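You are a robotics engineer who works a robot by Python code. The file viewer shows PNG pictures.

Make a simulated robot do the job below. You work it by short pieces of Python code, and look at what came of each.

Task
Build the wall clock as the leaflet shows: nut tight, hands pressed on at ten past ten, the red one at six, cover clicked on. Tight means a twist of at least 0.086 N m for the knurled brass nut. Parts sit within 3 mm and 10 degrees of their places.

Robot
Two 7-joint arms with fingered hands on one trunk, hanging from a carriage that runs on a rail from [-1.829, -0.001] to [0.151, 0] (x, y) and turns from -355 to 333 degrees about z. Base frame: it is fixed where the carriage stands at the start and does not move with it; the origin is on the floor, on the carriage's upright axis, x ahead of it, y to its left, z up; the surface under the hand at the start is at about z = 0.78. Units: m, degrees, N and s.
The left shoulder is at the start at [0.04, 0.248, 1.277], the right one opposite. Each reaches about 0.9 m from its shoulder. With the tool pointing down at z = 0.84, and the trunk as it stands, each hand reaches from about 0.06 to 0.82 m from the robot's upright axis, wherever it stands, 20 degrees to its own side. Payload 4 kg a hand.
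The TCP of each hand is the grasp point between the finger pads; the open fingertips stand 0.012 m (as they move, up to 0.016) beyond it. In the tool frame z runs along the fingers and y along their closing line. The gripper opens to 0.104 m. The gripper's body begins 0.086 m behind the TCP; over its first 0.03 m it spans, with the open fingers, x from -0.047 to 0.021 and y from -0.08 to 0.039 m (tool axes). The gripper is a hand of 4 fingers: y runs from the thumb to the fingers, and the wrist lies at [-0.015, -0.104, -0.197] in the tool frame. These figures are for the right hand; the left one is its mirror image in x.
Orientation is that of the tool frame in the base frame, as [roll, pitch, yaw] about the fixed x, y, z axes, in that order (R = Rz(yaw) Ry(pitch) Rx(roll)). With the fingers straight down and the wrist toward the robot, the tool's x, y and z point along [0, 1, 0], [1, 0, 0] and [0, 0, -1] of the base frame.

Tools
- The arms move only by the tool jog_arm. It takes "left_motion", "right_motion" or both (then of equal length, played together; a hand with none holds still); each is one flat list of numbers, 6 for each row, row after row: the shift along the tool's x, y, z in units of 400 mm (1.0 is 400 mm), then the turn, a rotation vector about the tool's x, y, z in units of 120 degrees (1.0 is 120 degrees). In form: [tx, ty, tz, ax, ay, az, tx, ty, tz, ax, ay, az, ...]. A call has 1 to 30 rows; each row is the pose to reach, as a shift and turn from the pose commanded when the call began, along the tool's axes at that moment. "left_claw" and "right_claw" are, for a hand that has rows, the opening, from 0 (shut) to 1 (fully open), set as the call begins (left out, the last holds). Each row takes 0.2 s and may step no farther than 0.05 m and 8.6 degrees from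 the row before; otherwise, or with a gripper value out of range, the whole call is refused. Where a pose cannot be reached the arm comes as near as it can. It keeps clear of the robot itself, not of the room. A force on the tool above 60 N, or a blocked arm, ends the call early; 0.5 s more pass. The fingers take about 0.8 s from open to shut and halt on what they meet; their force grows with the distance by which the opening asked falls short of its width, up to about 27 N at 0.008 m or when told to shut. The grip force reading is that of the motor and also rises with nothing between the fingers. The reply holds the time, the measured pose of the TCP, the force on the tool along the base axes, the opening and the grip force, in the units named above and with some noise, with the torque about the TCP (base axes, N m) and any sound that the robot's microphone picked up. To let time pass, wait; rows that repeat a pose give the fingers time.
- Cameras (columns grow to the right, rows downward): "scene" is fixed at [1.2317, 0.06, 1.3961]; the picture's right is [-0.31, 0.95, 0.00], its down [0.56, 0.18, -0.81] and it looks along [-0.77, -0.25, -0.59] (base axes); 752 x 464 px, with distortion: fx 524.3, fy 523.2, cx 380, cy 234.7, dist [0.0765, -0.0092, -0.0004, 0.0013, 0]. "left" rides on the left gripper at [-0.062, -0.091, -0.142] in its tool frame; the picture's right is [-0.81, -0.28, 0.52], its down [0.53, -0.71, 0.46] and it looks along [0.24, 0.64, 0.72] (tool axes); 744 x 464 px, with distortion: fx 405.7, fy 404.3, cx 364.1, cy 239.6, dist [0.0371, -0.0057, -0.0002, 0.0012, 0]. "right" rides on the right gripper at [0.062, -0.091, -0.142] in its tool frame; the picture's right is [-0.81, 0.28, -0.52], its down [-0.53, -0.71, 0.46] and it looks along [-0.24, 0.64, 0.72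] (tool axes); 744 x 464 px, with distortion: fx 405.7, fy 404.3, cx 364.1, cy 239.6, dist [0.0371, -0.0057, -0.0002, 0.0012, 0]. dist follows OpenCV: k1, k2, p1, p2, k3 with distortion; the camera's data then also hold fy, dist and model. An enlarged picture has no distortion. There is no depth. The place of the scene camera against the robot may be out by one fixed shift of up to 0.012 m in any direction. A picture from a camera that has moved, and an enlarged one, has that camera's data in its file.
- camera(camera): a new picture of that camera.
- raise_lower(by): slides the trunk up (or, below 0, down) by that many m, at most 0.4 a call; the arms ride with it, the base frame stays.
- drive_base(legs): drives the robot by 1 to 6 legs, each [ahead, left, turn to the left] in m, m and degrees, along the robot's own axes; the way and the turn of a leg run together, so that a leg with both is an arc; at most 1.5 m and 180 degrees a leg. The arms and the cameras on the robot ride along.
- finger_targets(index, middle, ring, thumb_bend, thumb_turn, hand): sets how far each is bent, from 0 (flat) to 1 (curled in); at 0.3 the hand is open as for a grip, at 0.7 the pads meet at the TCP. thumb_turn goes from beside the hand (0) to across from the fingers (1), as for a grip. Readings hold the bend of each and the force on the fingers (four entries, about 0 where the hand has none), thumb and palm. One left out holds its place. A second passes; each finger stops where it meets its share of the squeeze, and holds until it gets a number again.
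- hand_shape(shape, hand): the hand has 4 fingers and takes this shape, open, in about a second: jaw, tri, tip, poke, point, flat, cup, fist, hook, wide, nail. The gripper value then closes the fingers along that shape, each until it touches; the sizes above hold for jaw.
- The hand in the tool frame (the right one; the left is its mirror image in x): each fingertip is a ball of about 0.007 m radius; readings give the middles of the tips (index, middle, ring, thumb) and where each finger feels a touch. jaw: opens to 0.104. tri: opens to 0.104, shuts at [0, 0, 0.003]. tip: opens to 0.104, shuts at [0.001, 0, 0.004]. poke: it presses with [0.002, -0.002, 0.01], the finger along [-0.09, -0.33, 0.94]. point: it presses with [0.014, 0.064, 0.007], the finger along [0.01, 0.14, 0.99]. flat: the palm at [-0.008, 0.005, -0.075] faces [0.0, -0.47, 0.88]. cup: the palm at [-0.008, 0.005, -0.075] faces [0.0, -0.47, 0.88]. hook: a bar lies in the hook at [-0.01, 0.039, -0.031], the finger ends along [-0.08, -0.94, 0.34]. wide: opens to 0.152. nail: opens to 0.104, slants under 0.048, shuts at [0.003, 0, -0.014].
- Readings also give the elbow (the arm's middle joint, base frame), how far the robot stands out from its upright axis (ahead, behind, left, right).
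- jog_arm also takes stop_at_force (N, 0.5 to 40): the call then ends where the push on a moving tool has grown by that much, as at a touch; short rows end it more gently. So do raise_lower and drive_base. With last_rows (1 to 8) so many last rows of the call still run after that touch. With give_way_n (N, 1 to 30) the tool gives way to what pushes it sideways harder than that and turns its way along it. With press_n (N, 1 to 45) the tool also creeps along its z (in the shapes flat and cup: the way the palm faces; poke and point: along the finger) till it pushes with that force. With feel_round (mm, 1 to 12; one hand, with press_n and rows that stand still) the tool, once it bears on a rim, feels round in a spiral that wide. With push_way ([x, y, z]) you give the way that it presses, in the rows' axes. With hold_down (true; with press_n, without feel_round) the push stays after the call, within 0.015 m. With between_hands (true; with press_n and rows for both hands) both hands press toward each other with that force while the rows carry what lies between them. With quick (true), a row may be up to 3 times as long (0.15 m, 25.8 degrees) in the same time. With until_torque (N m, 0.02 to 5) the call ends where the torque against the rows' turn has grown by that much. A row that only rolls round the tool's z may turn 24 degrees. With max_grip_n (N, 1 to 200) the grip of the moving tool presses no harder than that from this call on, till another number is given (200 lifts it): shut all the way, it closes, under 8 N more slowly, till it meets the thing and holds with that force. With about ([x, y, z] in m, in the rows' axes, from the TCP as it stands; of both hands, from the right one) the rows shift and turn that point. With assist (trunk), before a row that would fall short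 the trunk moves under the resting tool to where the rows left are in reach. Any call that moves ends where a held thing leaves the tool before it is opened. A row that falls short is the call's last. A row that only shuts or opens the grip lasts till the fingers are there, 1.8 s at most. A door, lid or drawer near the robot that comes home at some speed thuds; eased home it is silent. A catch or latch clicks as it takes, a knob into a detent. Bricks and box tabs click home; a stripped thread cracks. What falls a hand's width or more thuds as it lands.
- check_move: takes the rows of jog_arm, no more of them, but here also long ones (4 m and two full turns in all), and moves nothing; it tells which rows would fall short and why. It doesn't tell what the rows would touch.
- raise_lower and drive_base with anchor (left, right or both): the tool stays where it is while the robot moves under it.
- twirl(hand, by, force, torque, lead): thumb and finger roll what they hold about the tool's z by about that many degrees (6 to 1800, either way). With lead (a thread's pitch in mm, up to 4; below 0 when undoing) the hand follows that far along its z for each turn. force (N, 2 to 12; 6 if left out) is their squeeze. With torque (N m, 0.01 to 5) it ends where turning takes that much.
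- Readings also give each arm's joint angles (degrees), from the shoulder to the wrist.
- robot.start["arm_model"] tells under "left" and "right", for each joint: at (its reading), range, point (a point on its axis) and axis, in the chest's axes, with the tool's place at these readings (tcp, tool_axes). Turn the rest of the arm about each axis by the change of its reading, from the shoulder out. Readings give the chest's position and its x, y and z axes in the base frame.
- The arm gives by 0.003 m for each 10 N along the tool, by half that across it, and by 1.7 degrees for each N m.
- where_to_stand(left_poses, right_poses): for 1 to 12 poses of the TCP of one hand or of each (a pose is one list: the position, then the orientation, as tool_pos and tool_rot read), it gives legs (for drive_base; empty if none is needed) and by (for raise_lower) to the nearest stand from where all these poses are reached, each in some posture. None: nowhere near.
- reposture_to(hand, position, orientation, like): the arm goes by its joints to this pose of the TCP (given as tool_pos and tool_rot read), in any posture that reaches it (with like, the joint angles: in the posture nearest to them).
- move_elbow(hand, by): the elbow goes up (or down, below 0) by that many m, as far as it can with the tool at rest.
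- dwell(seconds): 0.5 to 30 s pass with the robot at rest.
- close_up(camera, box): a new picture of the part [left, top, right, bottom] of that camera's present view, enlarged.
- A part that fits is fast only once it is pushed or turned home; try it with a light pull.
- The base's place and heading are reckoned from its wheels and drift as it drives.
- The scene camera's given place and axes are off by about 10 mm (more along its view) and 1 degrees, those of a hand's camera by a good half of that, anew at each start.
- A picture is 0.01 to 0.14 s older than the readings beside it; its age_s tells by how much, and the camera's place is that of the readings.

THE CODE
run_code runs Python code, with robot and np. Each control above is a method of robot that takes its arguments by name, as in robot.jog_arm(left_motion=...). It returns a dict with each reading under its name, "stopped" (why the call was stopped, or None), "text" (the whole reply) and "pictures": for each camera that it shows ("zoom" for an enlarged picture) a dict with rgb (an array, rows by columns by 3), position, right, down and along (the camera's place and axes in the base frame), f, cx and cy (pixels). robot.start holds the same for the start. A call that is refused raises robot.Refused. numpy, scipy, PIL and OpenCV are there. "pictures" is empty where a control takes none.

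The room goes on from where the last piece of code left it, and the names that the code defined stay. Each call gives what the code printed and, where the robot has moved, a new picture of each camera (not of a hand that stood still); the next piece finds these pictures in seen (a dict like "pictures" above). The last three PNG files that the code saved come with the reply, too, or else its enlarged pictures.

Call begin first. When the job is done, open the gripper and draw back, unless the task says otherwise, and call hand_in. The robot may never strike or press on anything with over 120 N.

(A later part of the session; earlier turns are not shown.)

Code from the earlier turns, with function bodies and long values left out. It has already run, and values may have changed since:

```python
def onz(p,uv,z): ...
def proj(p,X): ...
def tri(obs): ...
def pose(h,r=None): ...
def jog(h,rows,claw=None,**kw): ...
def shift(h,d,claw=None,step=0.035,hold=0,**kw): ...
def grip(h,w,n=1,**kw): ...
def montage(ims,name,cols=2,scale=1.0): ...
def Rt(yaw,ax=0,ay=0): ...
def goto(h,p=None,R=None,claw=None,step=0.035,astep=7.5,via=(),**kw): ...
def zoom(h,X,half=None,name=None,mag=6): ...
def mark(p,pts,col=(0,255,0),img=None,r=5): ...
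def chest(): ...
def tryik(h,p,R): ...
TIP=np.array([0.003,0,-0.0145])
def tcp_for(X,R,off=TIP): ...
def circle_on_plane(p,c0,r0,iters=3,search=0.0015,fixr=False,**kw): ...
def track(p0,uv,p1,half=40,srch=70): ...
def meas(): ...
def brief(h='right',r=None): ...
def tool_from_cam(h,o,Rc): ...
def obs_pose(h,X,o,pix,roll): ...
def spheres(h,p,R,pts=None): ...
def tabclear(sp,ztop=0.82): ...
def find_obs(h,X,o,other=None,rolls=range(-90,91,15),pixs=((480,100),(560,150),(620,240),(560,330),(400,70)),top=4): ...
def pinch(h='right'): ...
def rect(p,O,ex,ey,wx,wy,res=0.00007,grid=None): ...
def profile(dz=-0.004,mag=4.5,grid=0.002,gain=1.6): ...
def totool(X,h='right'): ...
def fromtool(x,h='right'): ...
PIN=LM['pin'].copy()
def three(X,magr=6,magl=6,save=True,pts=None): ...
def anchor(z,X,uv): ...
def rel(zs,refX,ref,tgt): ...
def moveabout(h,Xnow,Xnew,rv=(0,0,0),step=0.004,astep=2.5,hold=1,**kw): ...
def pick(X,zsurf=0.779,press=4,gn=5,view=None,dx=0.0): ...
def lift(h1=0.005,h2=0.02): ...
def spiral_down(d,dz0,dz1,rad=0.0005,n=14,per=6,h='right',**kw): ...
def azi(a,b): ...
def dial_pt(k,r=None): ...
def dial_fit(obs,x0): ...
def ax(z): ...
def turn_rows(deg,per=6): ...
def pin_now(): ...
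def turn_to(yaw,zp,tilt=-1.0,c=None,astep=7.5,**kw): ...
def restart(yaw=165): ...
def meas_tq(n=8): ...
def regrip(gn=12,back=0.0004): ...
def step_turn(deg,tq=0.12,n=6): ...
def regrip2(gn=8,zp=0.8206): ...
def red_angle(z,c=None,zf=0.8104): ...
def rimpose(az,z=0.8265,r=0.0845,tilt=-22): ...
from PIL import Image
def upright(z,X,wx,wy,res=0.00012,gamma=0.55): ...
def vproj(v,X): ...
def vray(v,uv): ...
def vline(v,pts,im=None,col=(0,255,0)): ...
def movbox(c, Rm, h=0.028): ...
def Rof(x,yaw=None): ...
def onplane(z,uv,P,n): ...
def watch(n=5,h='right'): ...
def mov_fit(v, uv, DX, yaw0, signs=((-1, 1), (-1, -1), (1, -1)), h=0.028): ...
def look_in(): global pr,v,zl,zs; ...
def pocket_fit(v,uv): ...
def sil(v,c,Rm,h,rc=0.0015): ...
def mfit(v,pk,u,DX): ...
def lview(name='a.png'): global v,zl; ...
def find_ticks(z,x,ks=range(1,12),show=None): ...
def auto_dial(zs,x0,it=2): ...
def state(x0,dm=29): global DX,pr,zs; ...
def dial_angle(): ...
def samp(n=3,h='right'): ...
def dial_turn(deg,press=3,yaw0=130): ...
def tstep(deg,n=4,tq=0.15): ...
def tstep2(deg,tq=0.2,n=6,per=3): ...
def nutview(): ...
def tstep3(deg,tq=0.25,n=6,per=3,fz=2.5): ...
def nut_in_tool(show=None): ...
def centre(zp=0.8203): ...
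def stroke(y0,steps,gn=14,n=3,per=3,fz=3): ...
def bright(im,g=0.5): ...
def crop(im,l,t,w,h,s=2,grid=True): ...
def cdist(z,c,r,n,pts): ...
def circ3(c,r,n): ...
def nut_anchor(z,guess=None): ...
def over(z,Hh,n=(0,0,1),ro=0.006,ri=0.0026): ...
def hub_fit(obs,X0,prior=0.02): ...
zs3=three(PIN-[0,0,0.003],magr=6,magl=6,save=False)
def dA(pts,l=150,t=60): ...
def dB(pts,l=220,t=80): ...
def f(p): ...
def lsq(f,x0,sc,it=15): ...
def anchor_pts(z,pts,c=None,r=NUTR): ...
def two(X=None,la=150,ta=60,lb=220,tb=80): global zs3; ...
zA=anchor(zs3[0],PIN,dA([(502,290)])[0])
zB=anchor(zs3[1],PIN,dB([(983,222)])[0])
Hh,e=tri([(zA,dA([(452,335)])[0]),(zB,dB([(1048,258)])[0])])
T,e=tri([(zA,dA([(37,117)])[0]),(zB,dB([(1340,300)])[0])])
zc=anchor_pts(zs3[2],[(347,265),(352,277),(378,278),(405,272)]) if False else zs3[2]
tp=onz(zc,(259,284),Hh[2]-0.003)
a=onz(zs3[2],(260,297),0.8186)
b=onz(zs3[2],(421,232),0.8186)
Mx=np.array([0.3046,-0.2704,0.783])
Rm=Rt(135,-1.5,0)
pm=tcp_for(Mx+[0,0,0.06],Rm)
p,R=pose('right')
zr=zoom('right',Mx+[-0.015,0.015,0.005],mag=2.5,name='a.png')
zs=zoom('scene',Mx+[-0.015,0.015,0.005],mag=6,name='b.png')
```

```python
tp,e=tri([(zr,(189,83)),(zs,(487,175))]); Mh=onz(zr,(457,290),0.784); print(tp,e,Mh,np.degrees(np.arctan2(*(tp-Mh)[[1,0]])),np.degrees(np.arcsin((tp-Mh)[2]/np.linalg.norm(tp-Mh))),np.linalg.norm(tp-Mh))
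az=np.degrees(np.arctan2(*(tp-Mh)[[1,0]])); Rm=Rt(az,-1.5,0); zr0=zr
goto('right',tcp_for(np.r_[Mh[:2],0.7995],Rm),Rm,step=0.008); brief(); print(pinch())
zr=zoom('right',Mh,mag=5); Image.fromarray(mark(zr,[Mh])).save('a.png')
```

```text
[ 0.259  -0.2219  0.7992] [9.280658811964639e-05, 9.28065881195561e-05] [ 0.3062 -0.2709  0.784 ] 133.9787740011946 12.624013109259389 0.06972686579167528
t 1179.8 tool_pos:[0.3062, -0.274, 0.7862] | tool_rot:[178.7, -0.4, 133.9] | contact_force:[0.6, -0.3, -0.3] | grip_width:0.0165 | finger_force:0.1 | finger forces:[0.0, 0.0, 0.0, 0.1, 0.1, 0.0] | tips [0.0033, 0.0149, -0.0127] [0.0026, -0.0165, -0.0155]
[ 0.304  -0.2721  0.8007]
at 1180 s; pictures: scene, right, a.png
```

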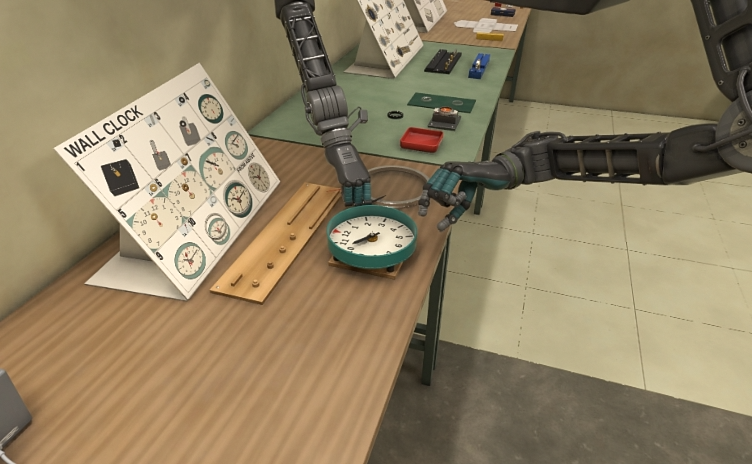

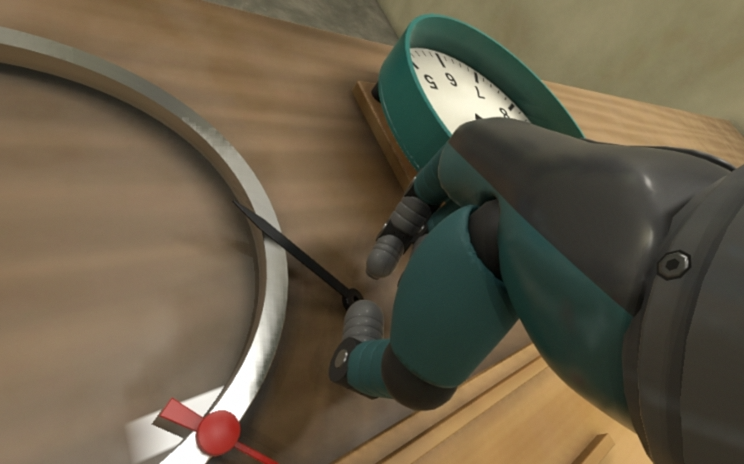

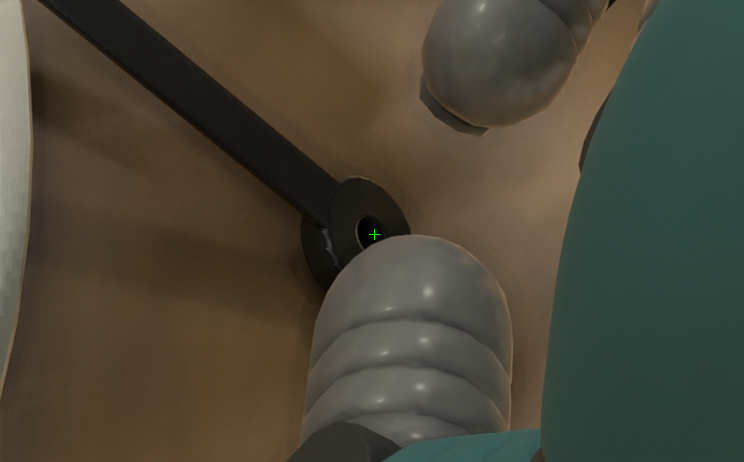

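```python
Mh=onz(zr,(371,235),0.784); bx=pose('right')[1][:,0]; tgt=Mh+bx*0.0004; print(tgt)
r=shift('right',np.r_[tgt[:2]-pinch()[:2],-0.004],step=0.002,hold=1); print(pinch())
zr=zoom('right',Mh,mag=5); Image.fromarray(mark(zr,[Mh,np.r_[pinch()[:2],0.784]])).save('b.png')
pick(tgt,press=3,gn=7)
ok=lift()
zr=zoom('right',fromtool(TIP+[0.015,0,0.002]),mag=3,name='a.png'); zs=zoom('scene',fromtool(TIP+[0.02,0,0.005]),mag=6,name='c.png')
```

```text
[ 0.3056 -0.2706  0.784 ]
[ 0.3059 -0.2706  0.7978]
pinch [ 0.3047 -0.2705  0.7894] target [ 0.3056 -0.2706  0.784 ]
t 1183.0 tool_pos:[0.3083, -0.2707, 0.7725] | tool_rot:[178.8, -0.4, 133.8] | contact_force:[-0.8, -0.3, 3.6] | mean force:[-0.15, -0.14, 2.13] | grip_width:0.016 | finger_force:0.1 | finger forces:[1.0, 0.0, 0.1, 0.0, 3.0, 0.0] | touch:[[0.0074, 0.0112, -0.0077], None, None, [0.0022, -0.016, -0.0084]] | tips [0.0028, 0.0152, -0.0139] [0.0026, -0.0165, -0.0155]
t 1184.7 tool_pos:[0.3088, -0.2704, 0.7724] | tool_rot:[178.7, -0.4, 133.8] | contact_force:[0.6, 2.0, 5.1] | mean force:[-0.07, 0.22, 2.82] | grip_width:0.0078 | finger_force:4.5 | finger forces:[6.3, 0.0, 0.1, 0.1, 3.7, 0.0] | touch:[[0.0051, 0.0081, -0.0101], None, None, [0.0025, -0.0067, -0.0137]] | tips [0.0032, 0.0105, -0.014] [0.0014, -0.0111, -0.0162]
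t 1187.9 tool_pos:[0.3082, -0.2713, 0.7958] | tool_rot:[178.7, -0.3, 133.9] | contact_force:[0.4, 0.1, -0.9] | grip_width:0.0054 | finger_force:7.0 | finger forces:[5.6, 0.0, 0.1, 0.0, 5.8, 0.0] | touch:[[0.0015, 0.0031, -0.008], None, None, [0.0009, -0.0057, -0.0122]] | tips [0.0044, 0.0096, -0.0134] [0.0013, -0.0114, -0.0158]
at 1188 s; pictures: scene, right, b.png, a.png, c.png
```

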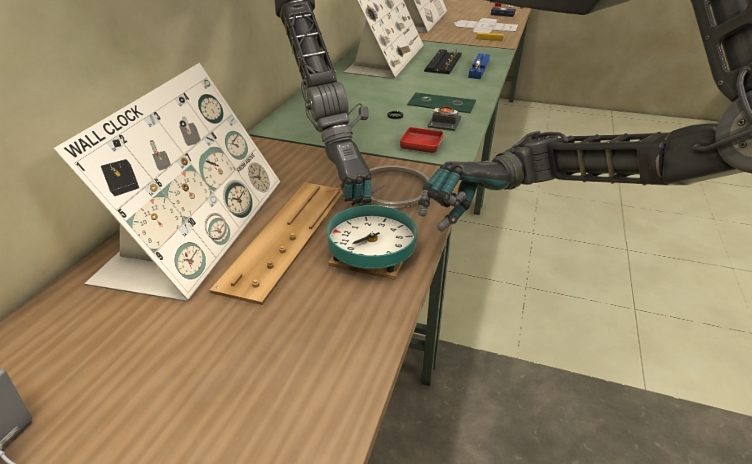

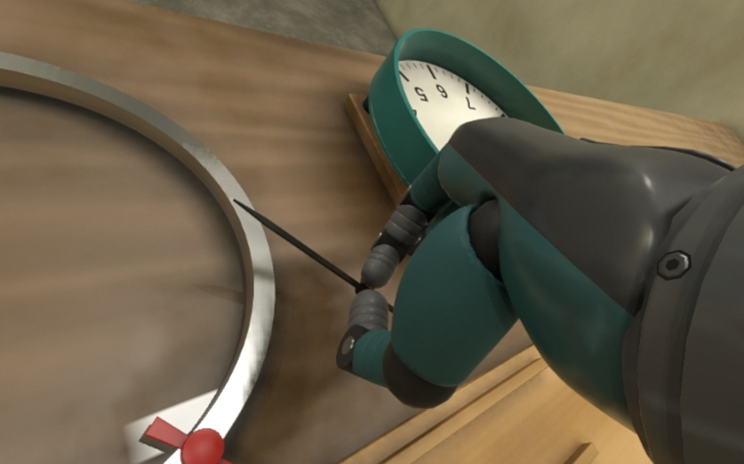

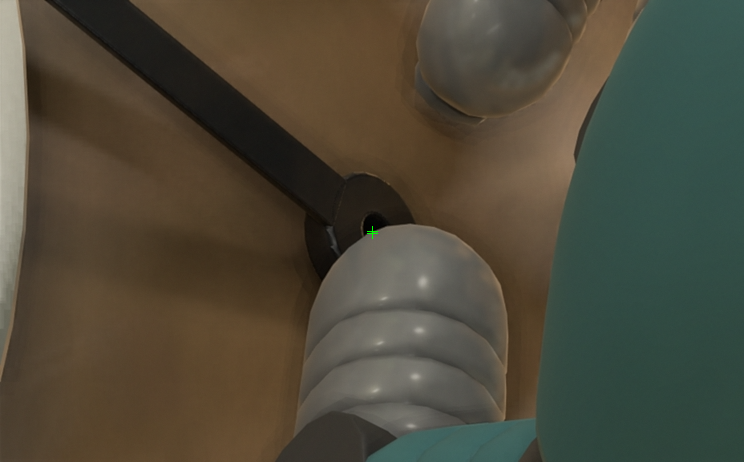

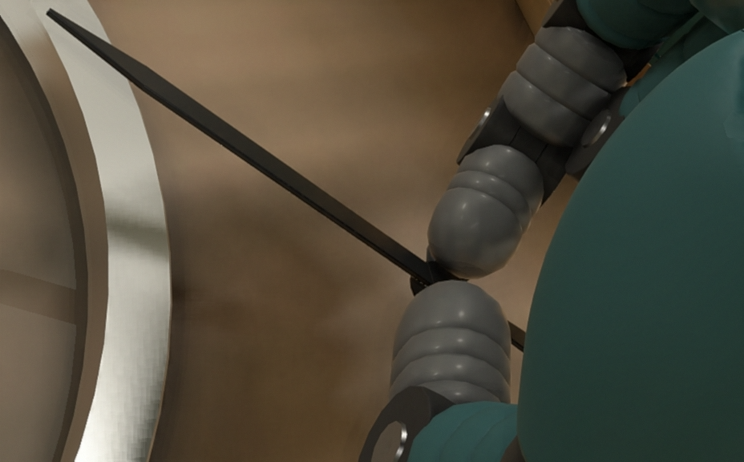

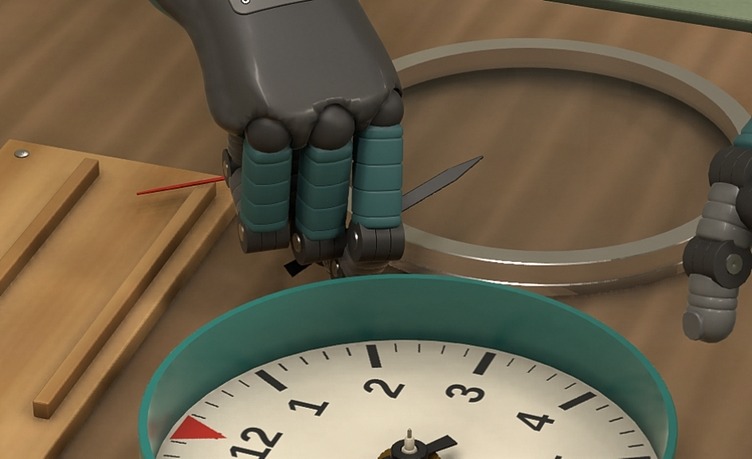

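```python
p,R=pose('right'); Rm=Rt(165,-1.5,0); B=np.array([0.615,-0.245,0.779])
pa=tcp_for(B+[0,0,0.085],Rm); pb=tcp_for(B+[0,0,0.018],Rm); tryik('right',pb,Rm)
goto('right',np.r_[p[:2],pa[2]],R,step=0.008)
goto('right',pa,Rm,step=0.013,astep=3); brief()
goto('right',pb,Rm,step=0.006); brief(); print(pinch())
zr=zoom('right',fromtool(TIP+[0.015,0,0.002]),mag=3,name='a.png'); zs=zoom('scene',fromtool(TIP+[0.02,0,0.005]),mag=6,name='c.png')
```

```text
right [ 50.  -0. -69.  29.  95. -61. -95.] 0.0 0.0 elbow [ 0.2951 -0.3355  1.1464] wrist [ 0.604  -0.3551  0.977 ]
t 1195.1 tool_pos:[0.6175, -0.2462, 0.8495] | tool_rot:[178.6, 0.1, 164.7] | contact_force:[0.8, 0.0, -0.8] | grip_width:0.0049 | finger_force:6.9 | finger forces:[6.1, 0.1, 0.1, 0.0, 7.6, 0.1] | touch:[[0.0015, 0.003, -0.0078], None, None, [0.0009, -0.0079, -0.0096]] | tips [0.0037, 0.0084, -0.0142] [0.0021, -0.013, -0.0143]
t 1197.9 tool_pos:[0.6163, -0.247, 0.7822] | tool_rot:[178.7, 0.2, 165.1] | contact_force:[0.0, -0.6, -0.5] | grip_width:0.0059 | finger_force:6.9 | finger forces:[5.7, 0.0, 0.0, 0.0, 6.7, 0.0] | touch:[[0.0016, 0.0032, -0.0084], None, None, [0.0005, -0.0071, -0.0102]] | tips [0.0037, 0.0084, -0.0142] [0.0033, -0.0118, -0.0146]
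[ 0.6133 -0.2465  0.7967]
at 1198 s; pictures: scene, right, a.png, c.png
```

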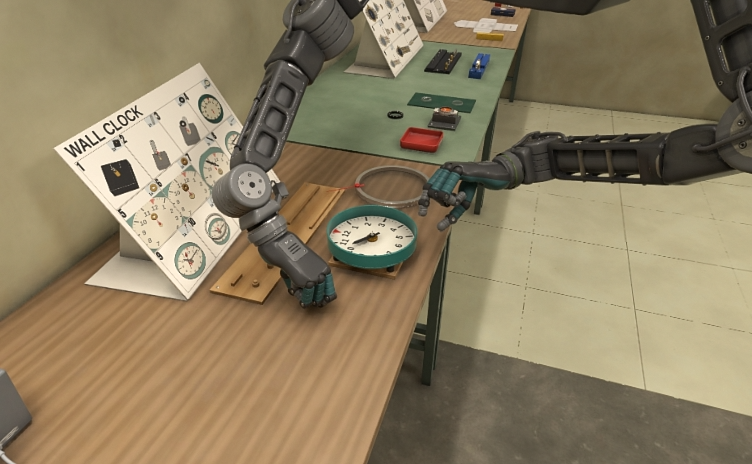

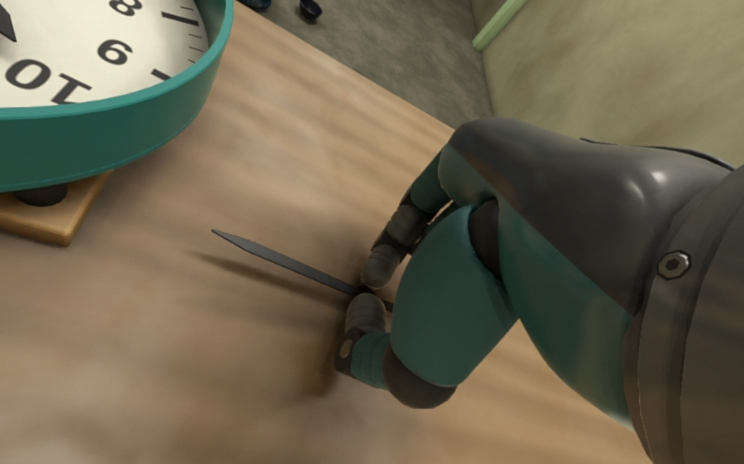

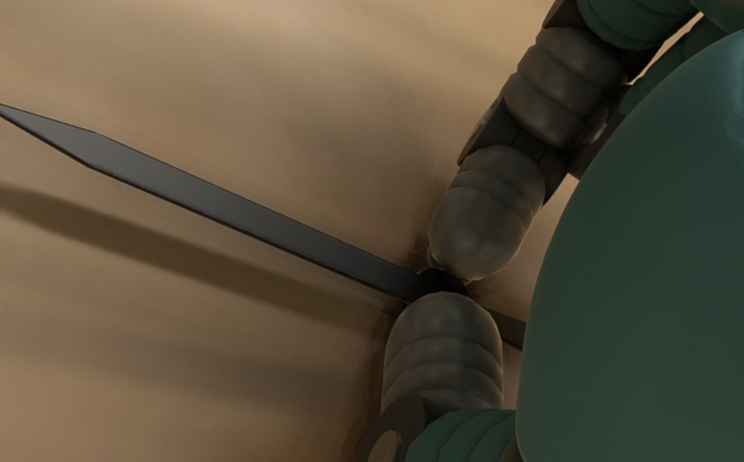

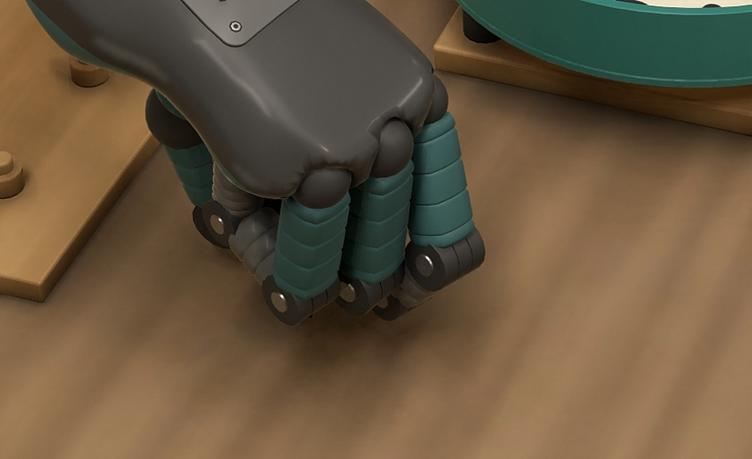

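```python
r=shift('right',(0,0,-0.005),step=0.002)
r=jog('right',[np.zeros(6)]*6,press_n=1.5); brief(); print(pinch())
r=grip('right',0.016,3); brief()
r=shift('right',(0,0,0.03),step=0.005,hold=1)
Mh=np.r_[pinch()[:2],0.7824]
zr=zoom('right',Mh+[-0.02,0,0],mag=2.5,name='a.png'); zs=zoom('scene',Mh,mag=6,name='c.png')
```

```text
t 1200.1 tool_pos:[0.6191, -0.2463, 0.7748] | tool_rot:[178.7, 0.1, 165.1] | contact_force:[0.0, -0.1, 0.6] | mean force:[0.08, 0.04, 0.19] | grip_width:0.006 | finger_force:7.1 | finger forces:[5.6, 0.1, 0.0, 0.0, 6.8, 0.1] | touch:[[0.0021, 0.0025, -0.0093], None, None, [0.0022, -0.0071, -0.0097]] | tips [0.0037, 0.0084, -0.0142] [0.0033, -0.0118, -0.0146]
[ 0.6161 -0.2458  0.7893]
t 1201.7 tool_pos:[0.6191, -0.2463, 0.7746] | tool_rot:[178.7, 0.2, 165.1] | contact_force:[0.4, 1.0, 0.1] | mean force:[-0.33, -0.06, 0.29] | grip_width:0.0165 | finger_force:0.0 | finger forces:[0.1, 0.0, 0.1, 0.0, 0.0, 0.1] | tips [0.0033, 0.0161, -0.0142] [0.0021, -0.0164, -0.0151]
at 1204 s; pictures: scene, right, a.png, c.png
```

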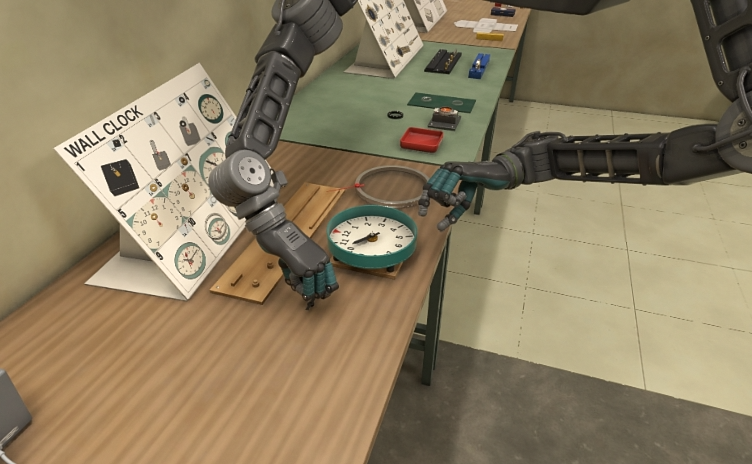

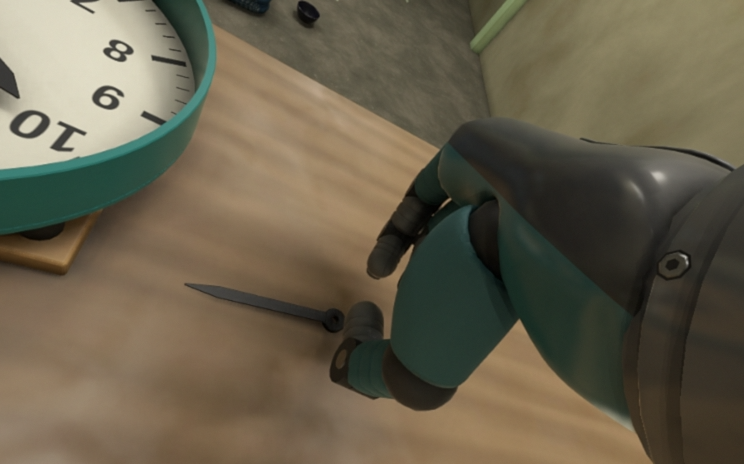

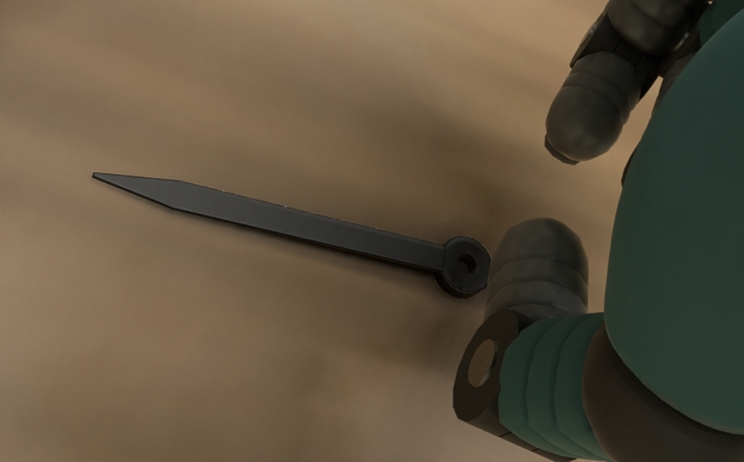

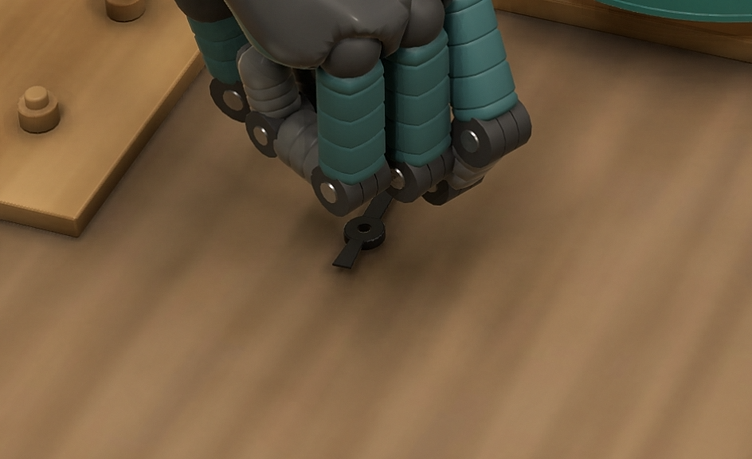

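```python
Mh=onz(zr,(467,264),0.7824); tp=onz(zr,(94,175),0.780); az=np.degrees(np.arctan2(*(tp-Mh)[[1,0]]))%360; print(Mh,tp,az,np.linalg.norm(tp-Mh),onz(zs,(364,228),0.7824))
for y in (170,178,az): tryik('right',tcp_for(Mh+[0,0,0.005],Rt(y,-1.5,0)),Rt(y,-1.5,0))
```

```text
[ 0.6151 -0.2458  0.7824] [ 0.5447 -0.2481  0.78  ] 181.933346833838 0.07045945872691468 [ 0.6135 -0.2482  0.7824]
right [  54.   -9.  -81.   10.  112.  -63. -109.] 0.0024 0.7 elbow [ 0.3231 -0.2932  1.1661] wrist [ 0.6095 -0.3549  0.9693]
right [  54.  -10.  -81.   10.  110.  -66. -114.] 0.0083 2.5 elbow [ 0.3252 -0.2911  1.1685] wrist [ 0.6138 -0.3505  0.9743]
right [  55.  -10.  -84.   10.  112.  -67. -117.] 0.0111 3.3 elbow [ 0.3262 -0.2899  1.1696] wrist [ 0.6159 -0.3479  0.9767]
at 1204 s; pictures: none, as the robot has not moved
```

```python
r=shift('right',np.r_[Mh[:2],0.7965]-pinch(),step=0.005,hold=2); print(pinch())
zr=zoom('right',Mh,mag=5); Image.fromarray(mark(zr,[Mh])).save('a.png')
```

```text
[ 0.6154 -0.2451  0.7962]
at 1205 s; pictures: scene, right, a.png
```

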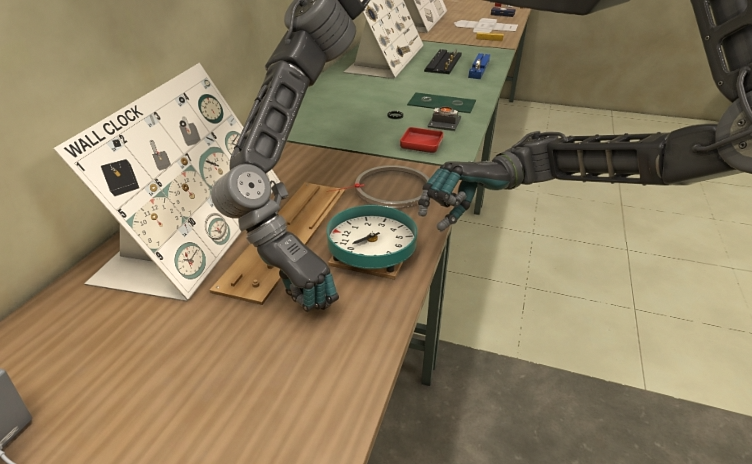

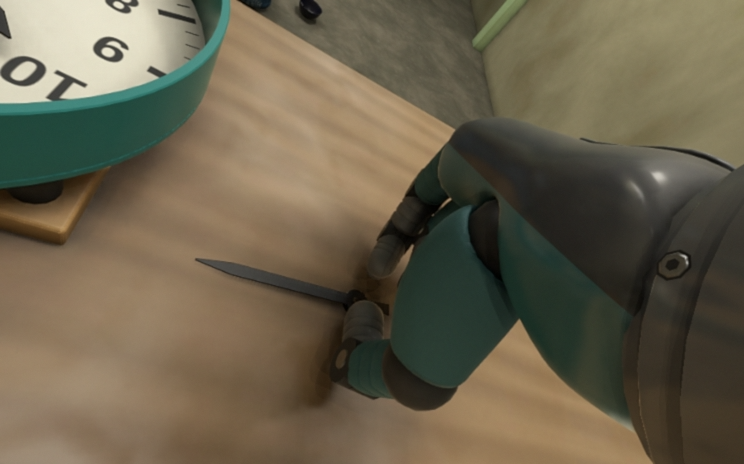

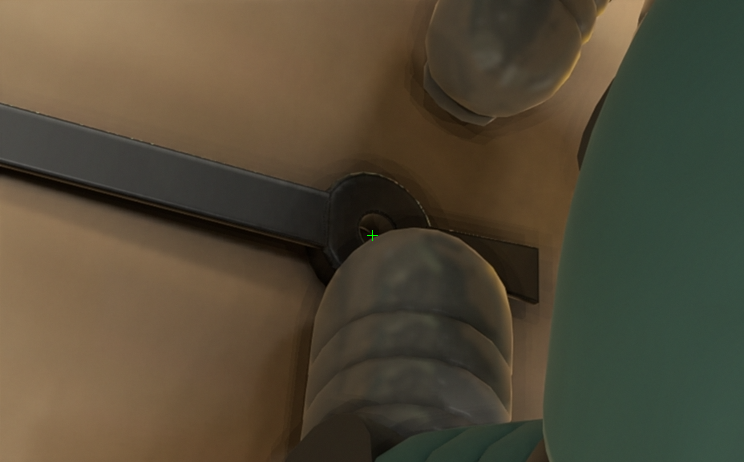

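```python
Mh=onz(zr,(378,232),0.7824)
pick(Mh,press=3,gn=6,dx=0.0003)
zq=zoom('right',fromtool(TIP+[0.015,0,0.002]),mag=3)
ok=lift()
zr=zoom('right',fromtool(TIP+[0.015,0,0.002]),mag=3); montage([zq['rgb'],zr['rgb']],'a.png')
```

```text
pinch [ 0.6154 -0.2463  0.7902] target [ 0.6156 -0.2453  0.7824]
t 1207.3 tool_pos:[0.62, -0.247, 0.7719] | tool_rot:[178.7, 0.2, 165.1] | contact_force:[-0.5, 0.2, 3.3] | mean force:[0.06, 0.16, 1.23] | grip_width:0.0169 | finger_force:0.0 | finger forces:[1.8, 0.1, 0.0, 0.0, 1.4, 0.1] | touch:[[0.0069, 0.011, -0.0067], None, None, [0.0025, -0.0155, -0.0078]] | tips [0.003, 0.015, -0.0139] [0.0029, -0.0169, -0.0147]
t 1208.8 tool_pos:[0.6201, -0.2472, 0.7728] | tool_rot:[178.7, 0.2, 165.1] | contact_force:[2.6, 0.6, 3.0] | mean force:[0.39, 0.14, 2.9] | grip_width:0.0074 | finger_force:5.1 | finger forces:[4.7, 0.0, 0.0, 0.1, 3.0, 0.0] | touch:[[0.0051, 0.0057, -0.0096], None, None, [0.0037, -0.0068, -0.0115]] | tips [0.0045, 0.0085, -0.0135] [0.0033, -0.0119, -0.0159]
t 1211.9 tool_pos:[0.619, -0.247, 0.7957] | tool_rot:[178.4, -0.1, 165.1] | contact_force:[-0.7, -0.3, -0.1] | grip_width:0.0058 | finger_force:2.7 | finger forces:[1.9, 0.0, 0.0, 0.0, 2.1, 0.0] | touch:[[0.0034, 0.0036, -0.0079], None, None, [0.0033, -0.0068, -0.0089]] | tips [0.0045, 0.0085, -0.0135] [0.0032, -0.0127, -0.0153]
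at 1212 s; pictures: scene, right, a.png
```

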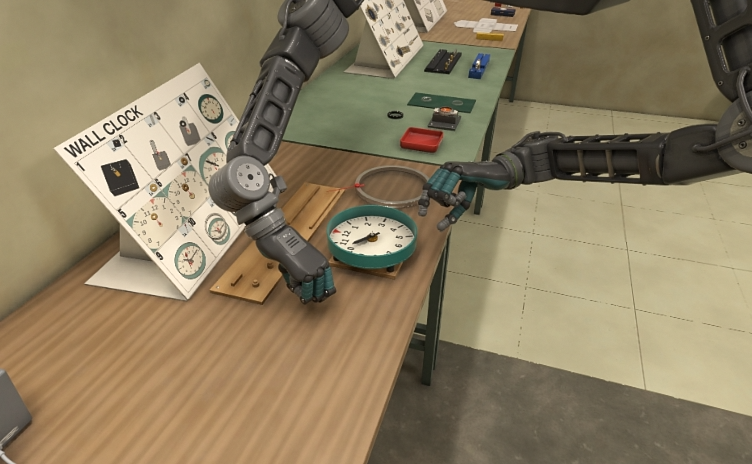

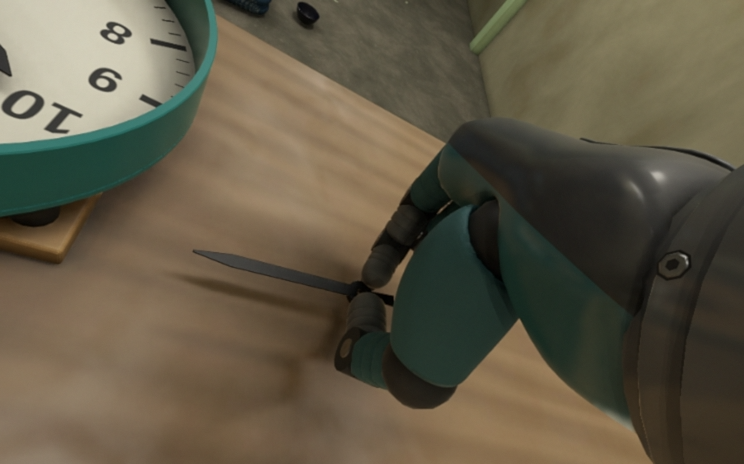

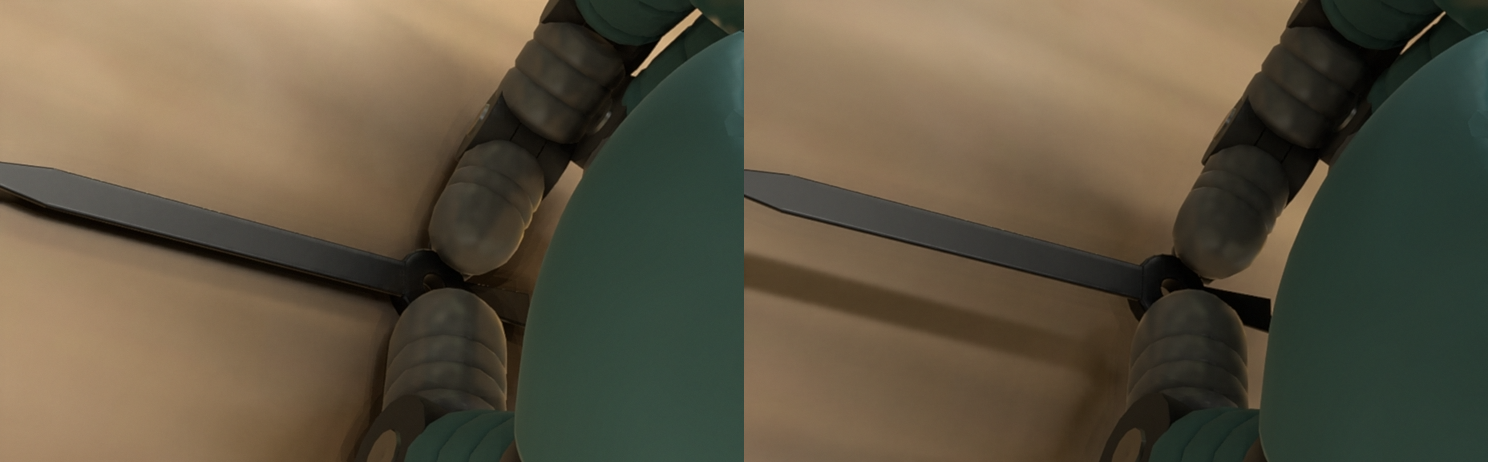

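```python
HUBT=np.array([0.0038,-0.0016,-0.0095])
p,R=pose('right'); Rp=Rt(191,-1.5,0)
pa=tcp_for(np.r_[PIN[:2],0.858],Rp,HUBT); pb=tcp_for(np.r_[PIN[:2],0.8375],Rp,HUBT)
goto('right',np.r_[p[:2],pa[2]],R,step=0.008)
goto('right',pa,Rp,step=0.01,astep=3); brief()
goto('right',pb,Rp,step=0.004); brief()
two(PIN+[0,0,0.002])
zw=three(PIN+[-0.025,-0.012,0.003],magr=2.5,magl=2.5,save=False); montage([zw[0]['rgb'],zw[1]['rgb']],'c.png')
```

```text
t 1217.9 tool_pos:[0.4459, -0.1941, 0.8458] | tool_rot:[178.4, 0.1, -169.2] | contact_force:[-0.3, 0.3, -1.0] | grip_width:0.0058 | finger_force:3.3 | finger forces:[1.8, 0.1, 0.0, 0.0, 2.0, 0.0] | touch:[[0.0029, 0.0037, -0.0078], None, None, [0.0038, -0.0074, -0.0084]] | tips [0.0045, 0.0085, -0.0135] [0.0032, -0.0127, -0.0153]
t 1219.4 tool_pos:[0.4465, -0.1921, 0.8287] | tool_rot:[178.6, 0.1, -168.7] | contact_force:[-0.2, 0.2, 0.5] | grip_width:0.0058 | finger_force:3.5 | finger forces:[1.9, 0.1, 0.0, 0.1, 2.0, 0.0] | touch:[[0.0032, 0.0043, -0.0075], None, None, [0.0029, -0.0075, -0.0075]] | tips [0.0045, 0.0085, -0.0135] [0.0032, -0.0127, -0.0153]
at 1219 s; pictures: scene, right, a.png, b.png, c.png
```

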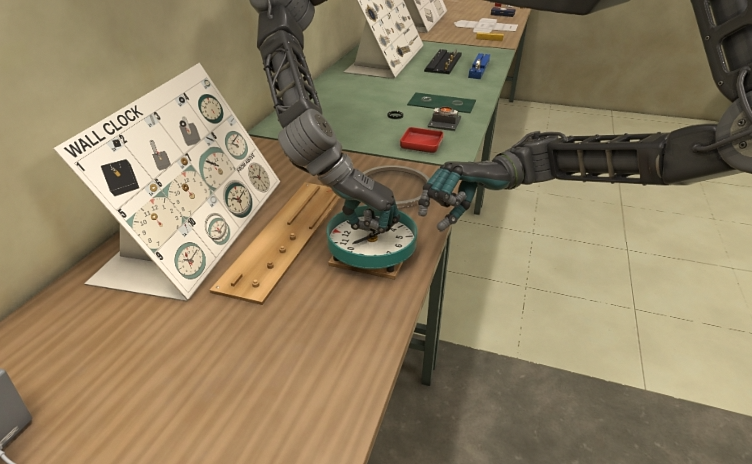

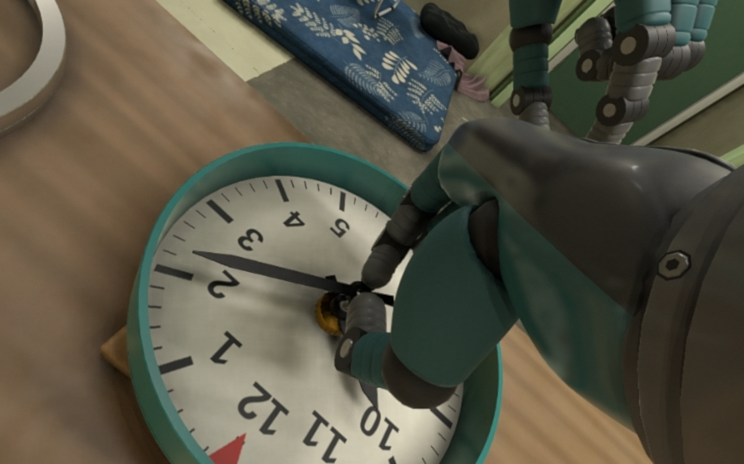

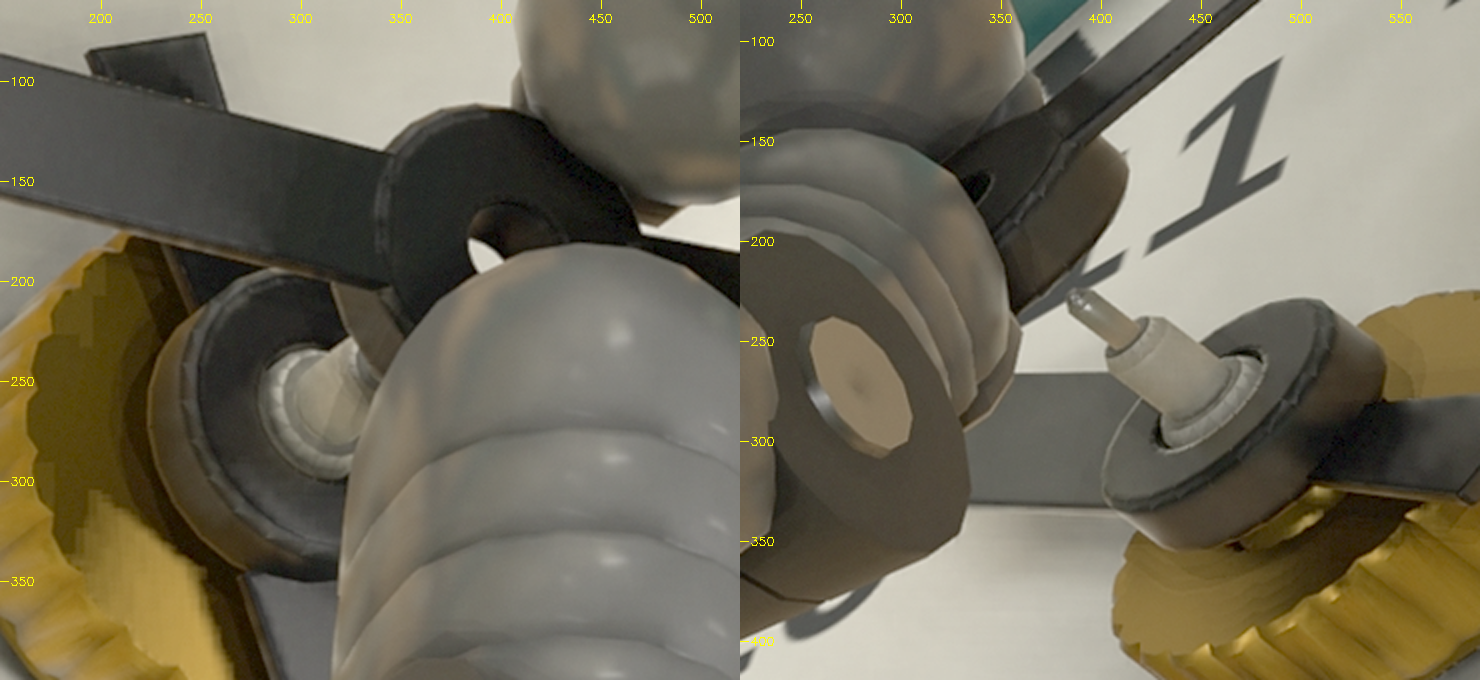

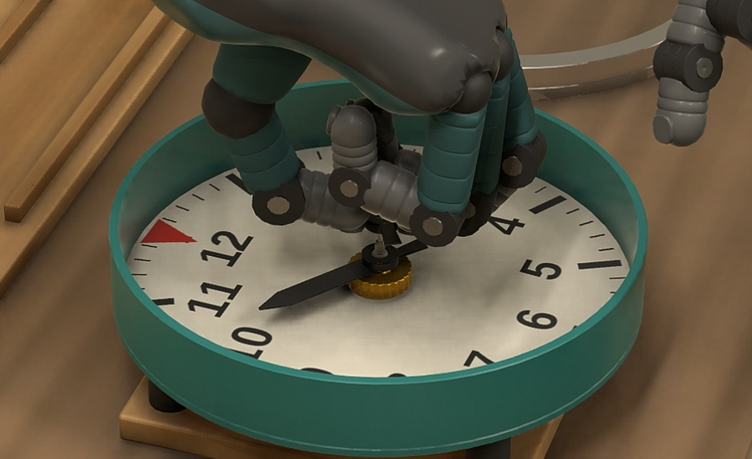

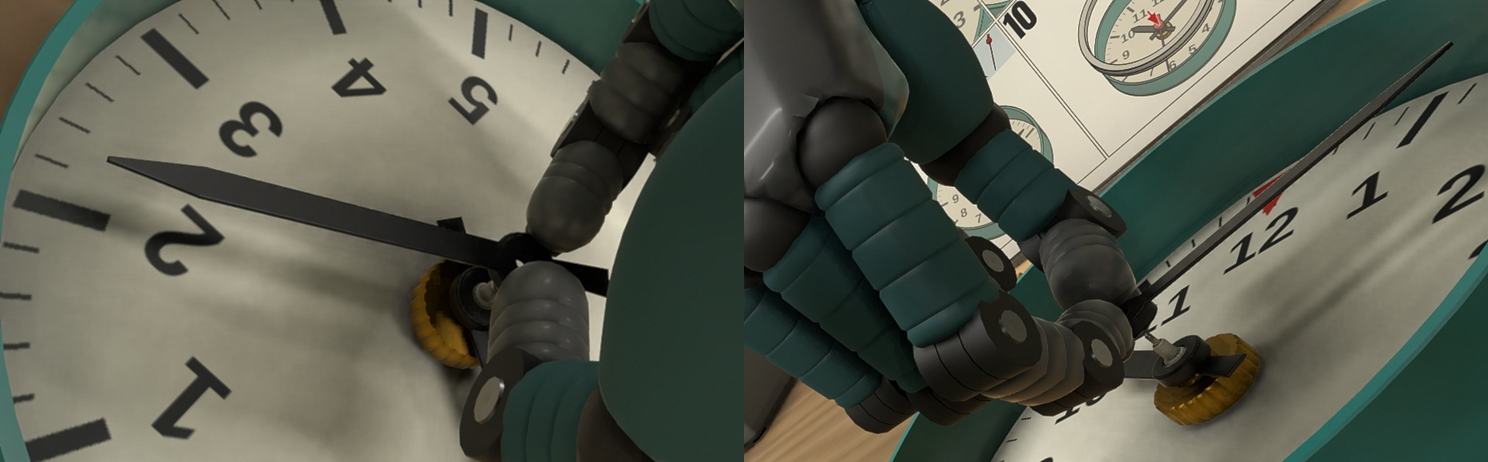

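```python
HH=np.r_[PIN[:2],0.8213]
zA=anchor(zs3[0],HH,dA([(320,412)])[0]); zB=anchor(zs3[1],HH,dB([(1210,401)])[0])
print('pin in left',(proj(zB,PIN)-[220,80])*2+[740,0])
Hm,e=tri([(zA,dA([(516,252)])[0]),(zB,dB([(963,199)])[0])]); print('hub',(Hm-PIN)*1000,e,totool(Hm))
wA=dict(zw[0]); wA['position']=wA['position']+zA['position']-zs3[0]['position']; wB=dict(zw[1]); wB['position']=wB['position']+zB['position']-zs3[1]['position']
tp,e=tri([(wA,(108,159)),(wB,(708,43))]); d=tp-Hm; print('tip',d,e,'az',np.degrees(np.arctan2(d[1],d[0])),'slope',np.degrees(np.arcsin(d[2]/np.linalg.norm(d))))
oA=dA([(385,200),(395,150),(440,112),(500,108),(550,130),(635,215),(395,290)]); iA=dA([(468,240),(478,212),(510,203),(545,215),(567,243)])
oB=dB([(1045,105),(1060,140),(1030,200),(1000,235),(950,160)]); iB=dB([(990,178),(980,200),(965,178)])
def f(p):
    n=np.array([p[3],p[4],1.]); return np.concatenate([cdist(zA,p[:3],p[5],n,oA),cdist(zA,p[:3],p[6],n,iA),cdist(zB,p[:3],p[5],n,oB),cdist(zB,p[:3],p[6],n,iB),[np.dot(n,d)/0.07*300,(p[5]-0.0052)*5000,(p[6]-0.0019)*5000]])
p,res=lsq(f,np.r_[Hm,0,0,0.0052,0.0019],[.001]*3+[.05]*2+[.001]*2); print((p[:3]-PIN)*1000,np.degrees(p[3:5]),p[5:],np.round(res,1))
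montage([crop(over(zA,p[:3],np.r_[p[3:5],1],p[5],p[6]),150,60,370,340),crop(over(zB,p[:3],np.r_[p[3:5],1],p[5],p[6]),220,80,370,340)],'a.png')
```

```text
pin in left [1066.5704  291.1864]
hub [-0.5375  0.5178  6.5973] [0.0003195805665612706, 0.00031958056656118943] [ 0.0052 -0.0012 -0.0071]
tip [-0.0616 -0.0334 -0.0048] [0.00011623873681079052, 0.00011623873681097109] az -151.49447099387288 slope -3.900169445188865
[-0.2797  0.9083  6.564 ] [-3.6452 -1.1581] [0.0057 0.002 ] [-3.   1.4  2.4  0.8 -2.1 -0.6  0.  -0.1 -0.8 -2.1  0.4  2.3  3.5 -1.4
  0.6  1.8 -3.5  0.8 -0.8  0.9 -0.8  2.4  0.6]
at 1219 s; pictures: a.png
```

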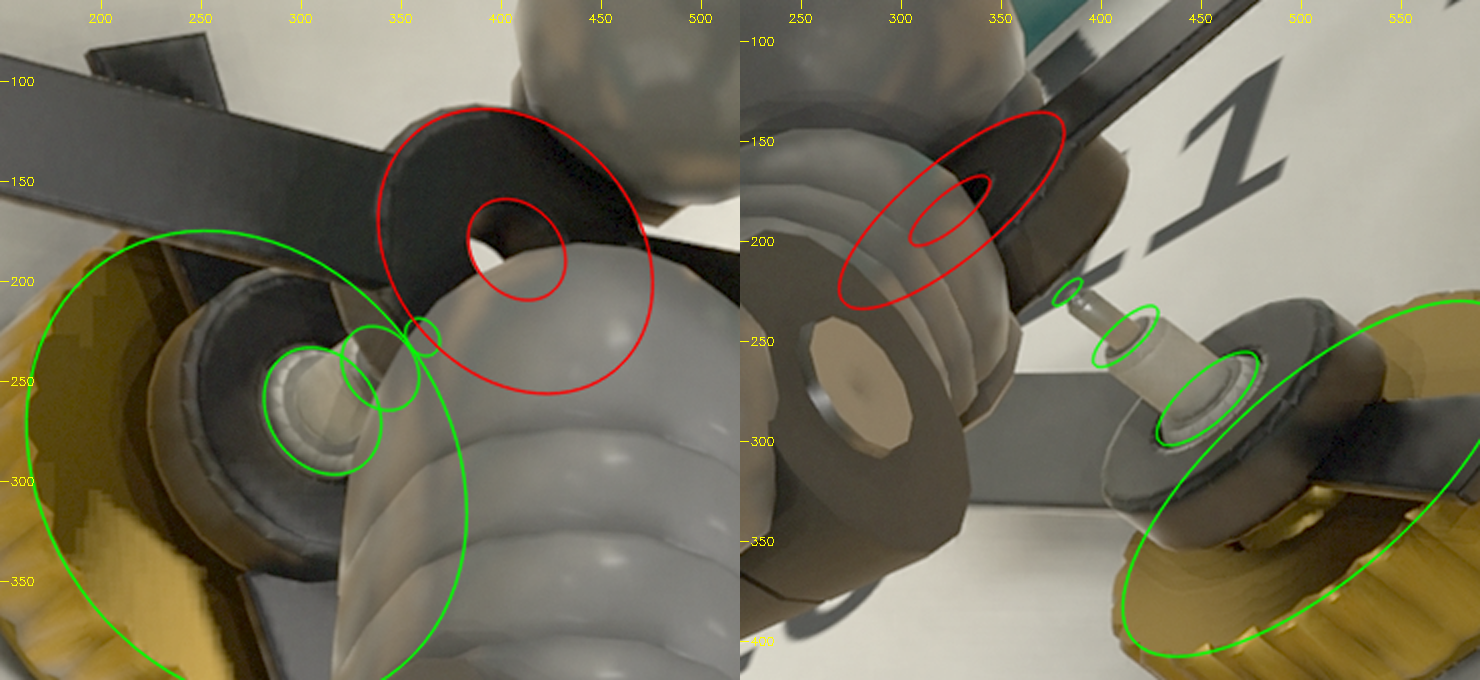

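```python
Hm=p[:3].copy()
r=moveabout('right',Hm,Hm+[0.00035,-0.00075,-0.001],rv=(-1.0,3.4,0),step=0.001,astep=1,hold=1)
r=shift('right',(0,0,-0.004),step=0.0008,hold=2); brief()
two()
```

```text
t 1222.2 tool_pos:[0.4456, -0.1927, 0.8232] | tool_rot:[178.9, -3.3, -168.7] | contact_force:[0.3, -0.8, 0.0] | mean force:[-0.28, 0.07, 0.3] | grip_width:0.0058 | finger_force:2.4 | finger forces:[1.9, 0.0, 0.0, 0.0, 2.0, 0.0] | touch:[[0.0034, 0.0037, -0.0086], None, None, [0.0042, -0.0063, -0.008]] | tips [0.0045, 0.0085, -0.0135] [0.0032, -0.0127, -0.0153]
at 1222 s; pictures: scene, right, a.png, b.png
```

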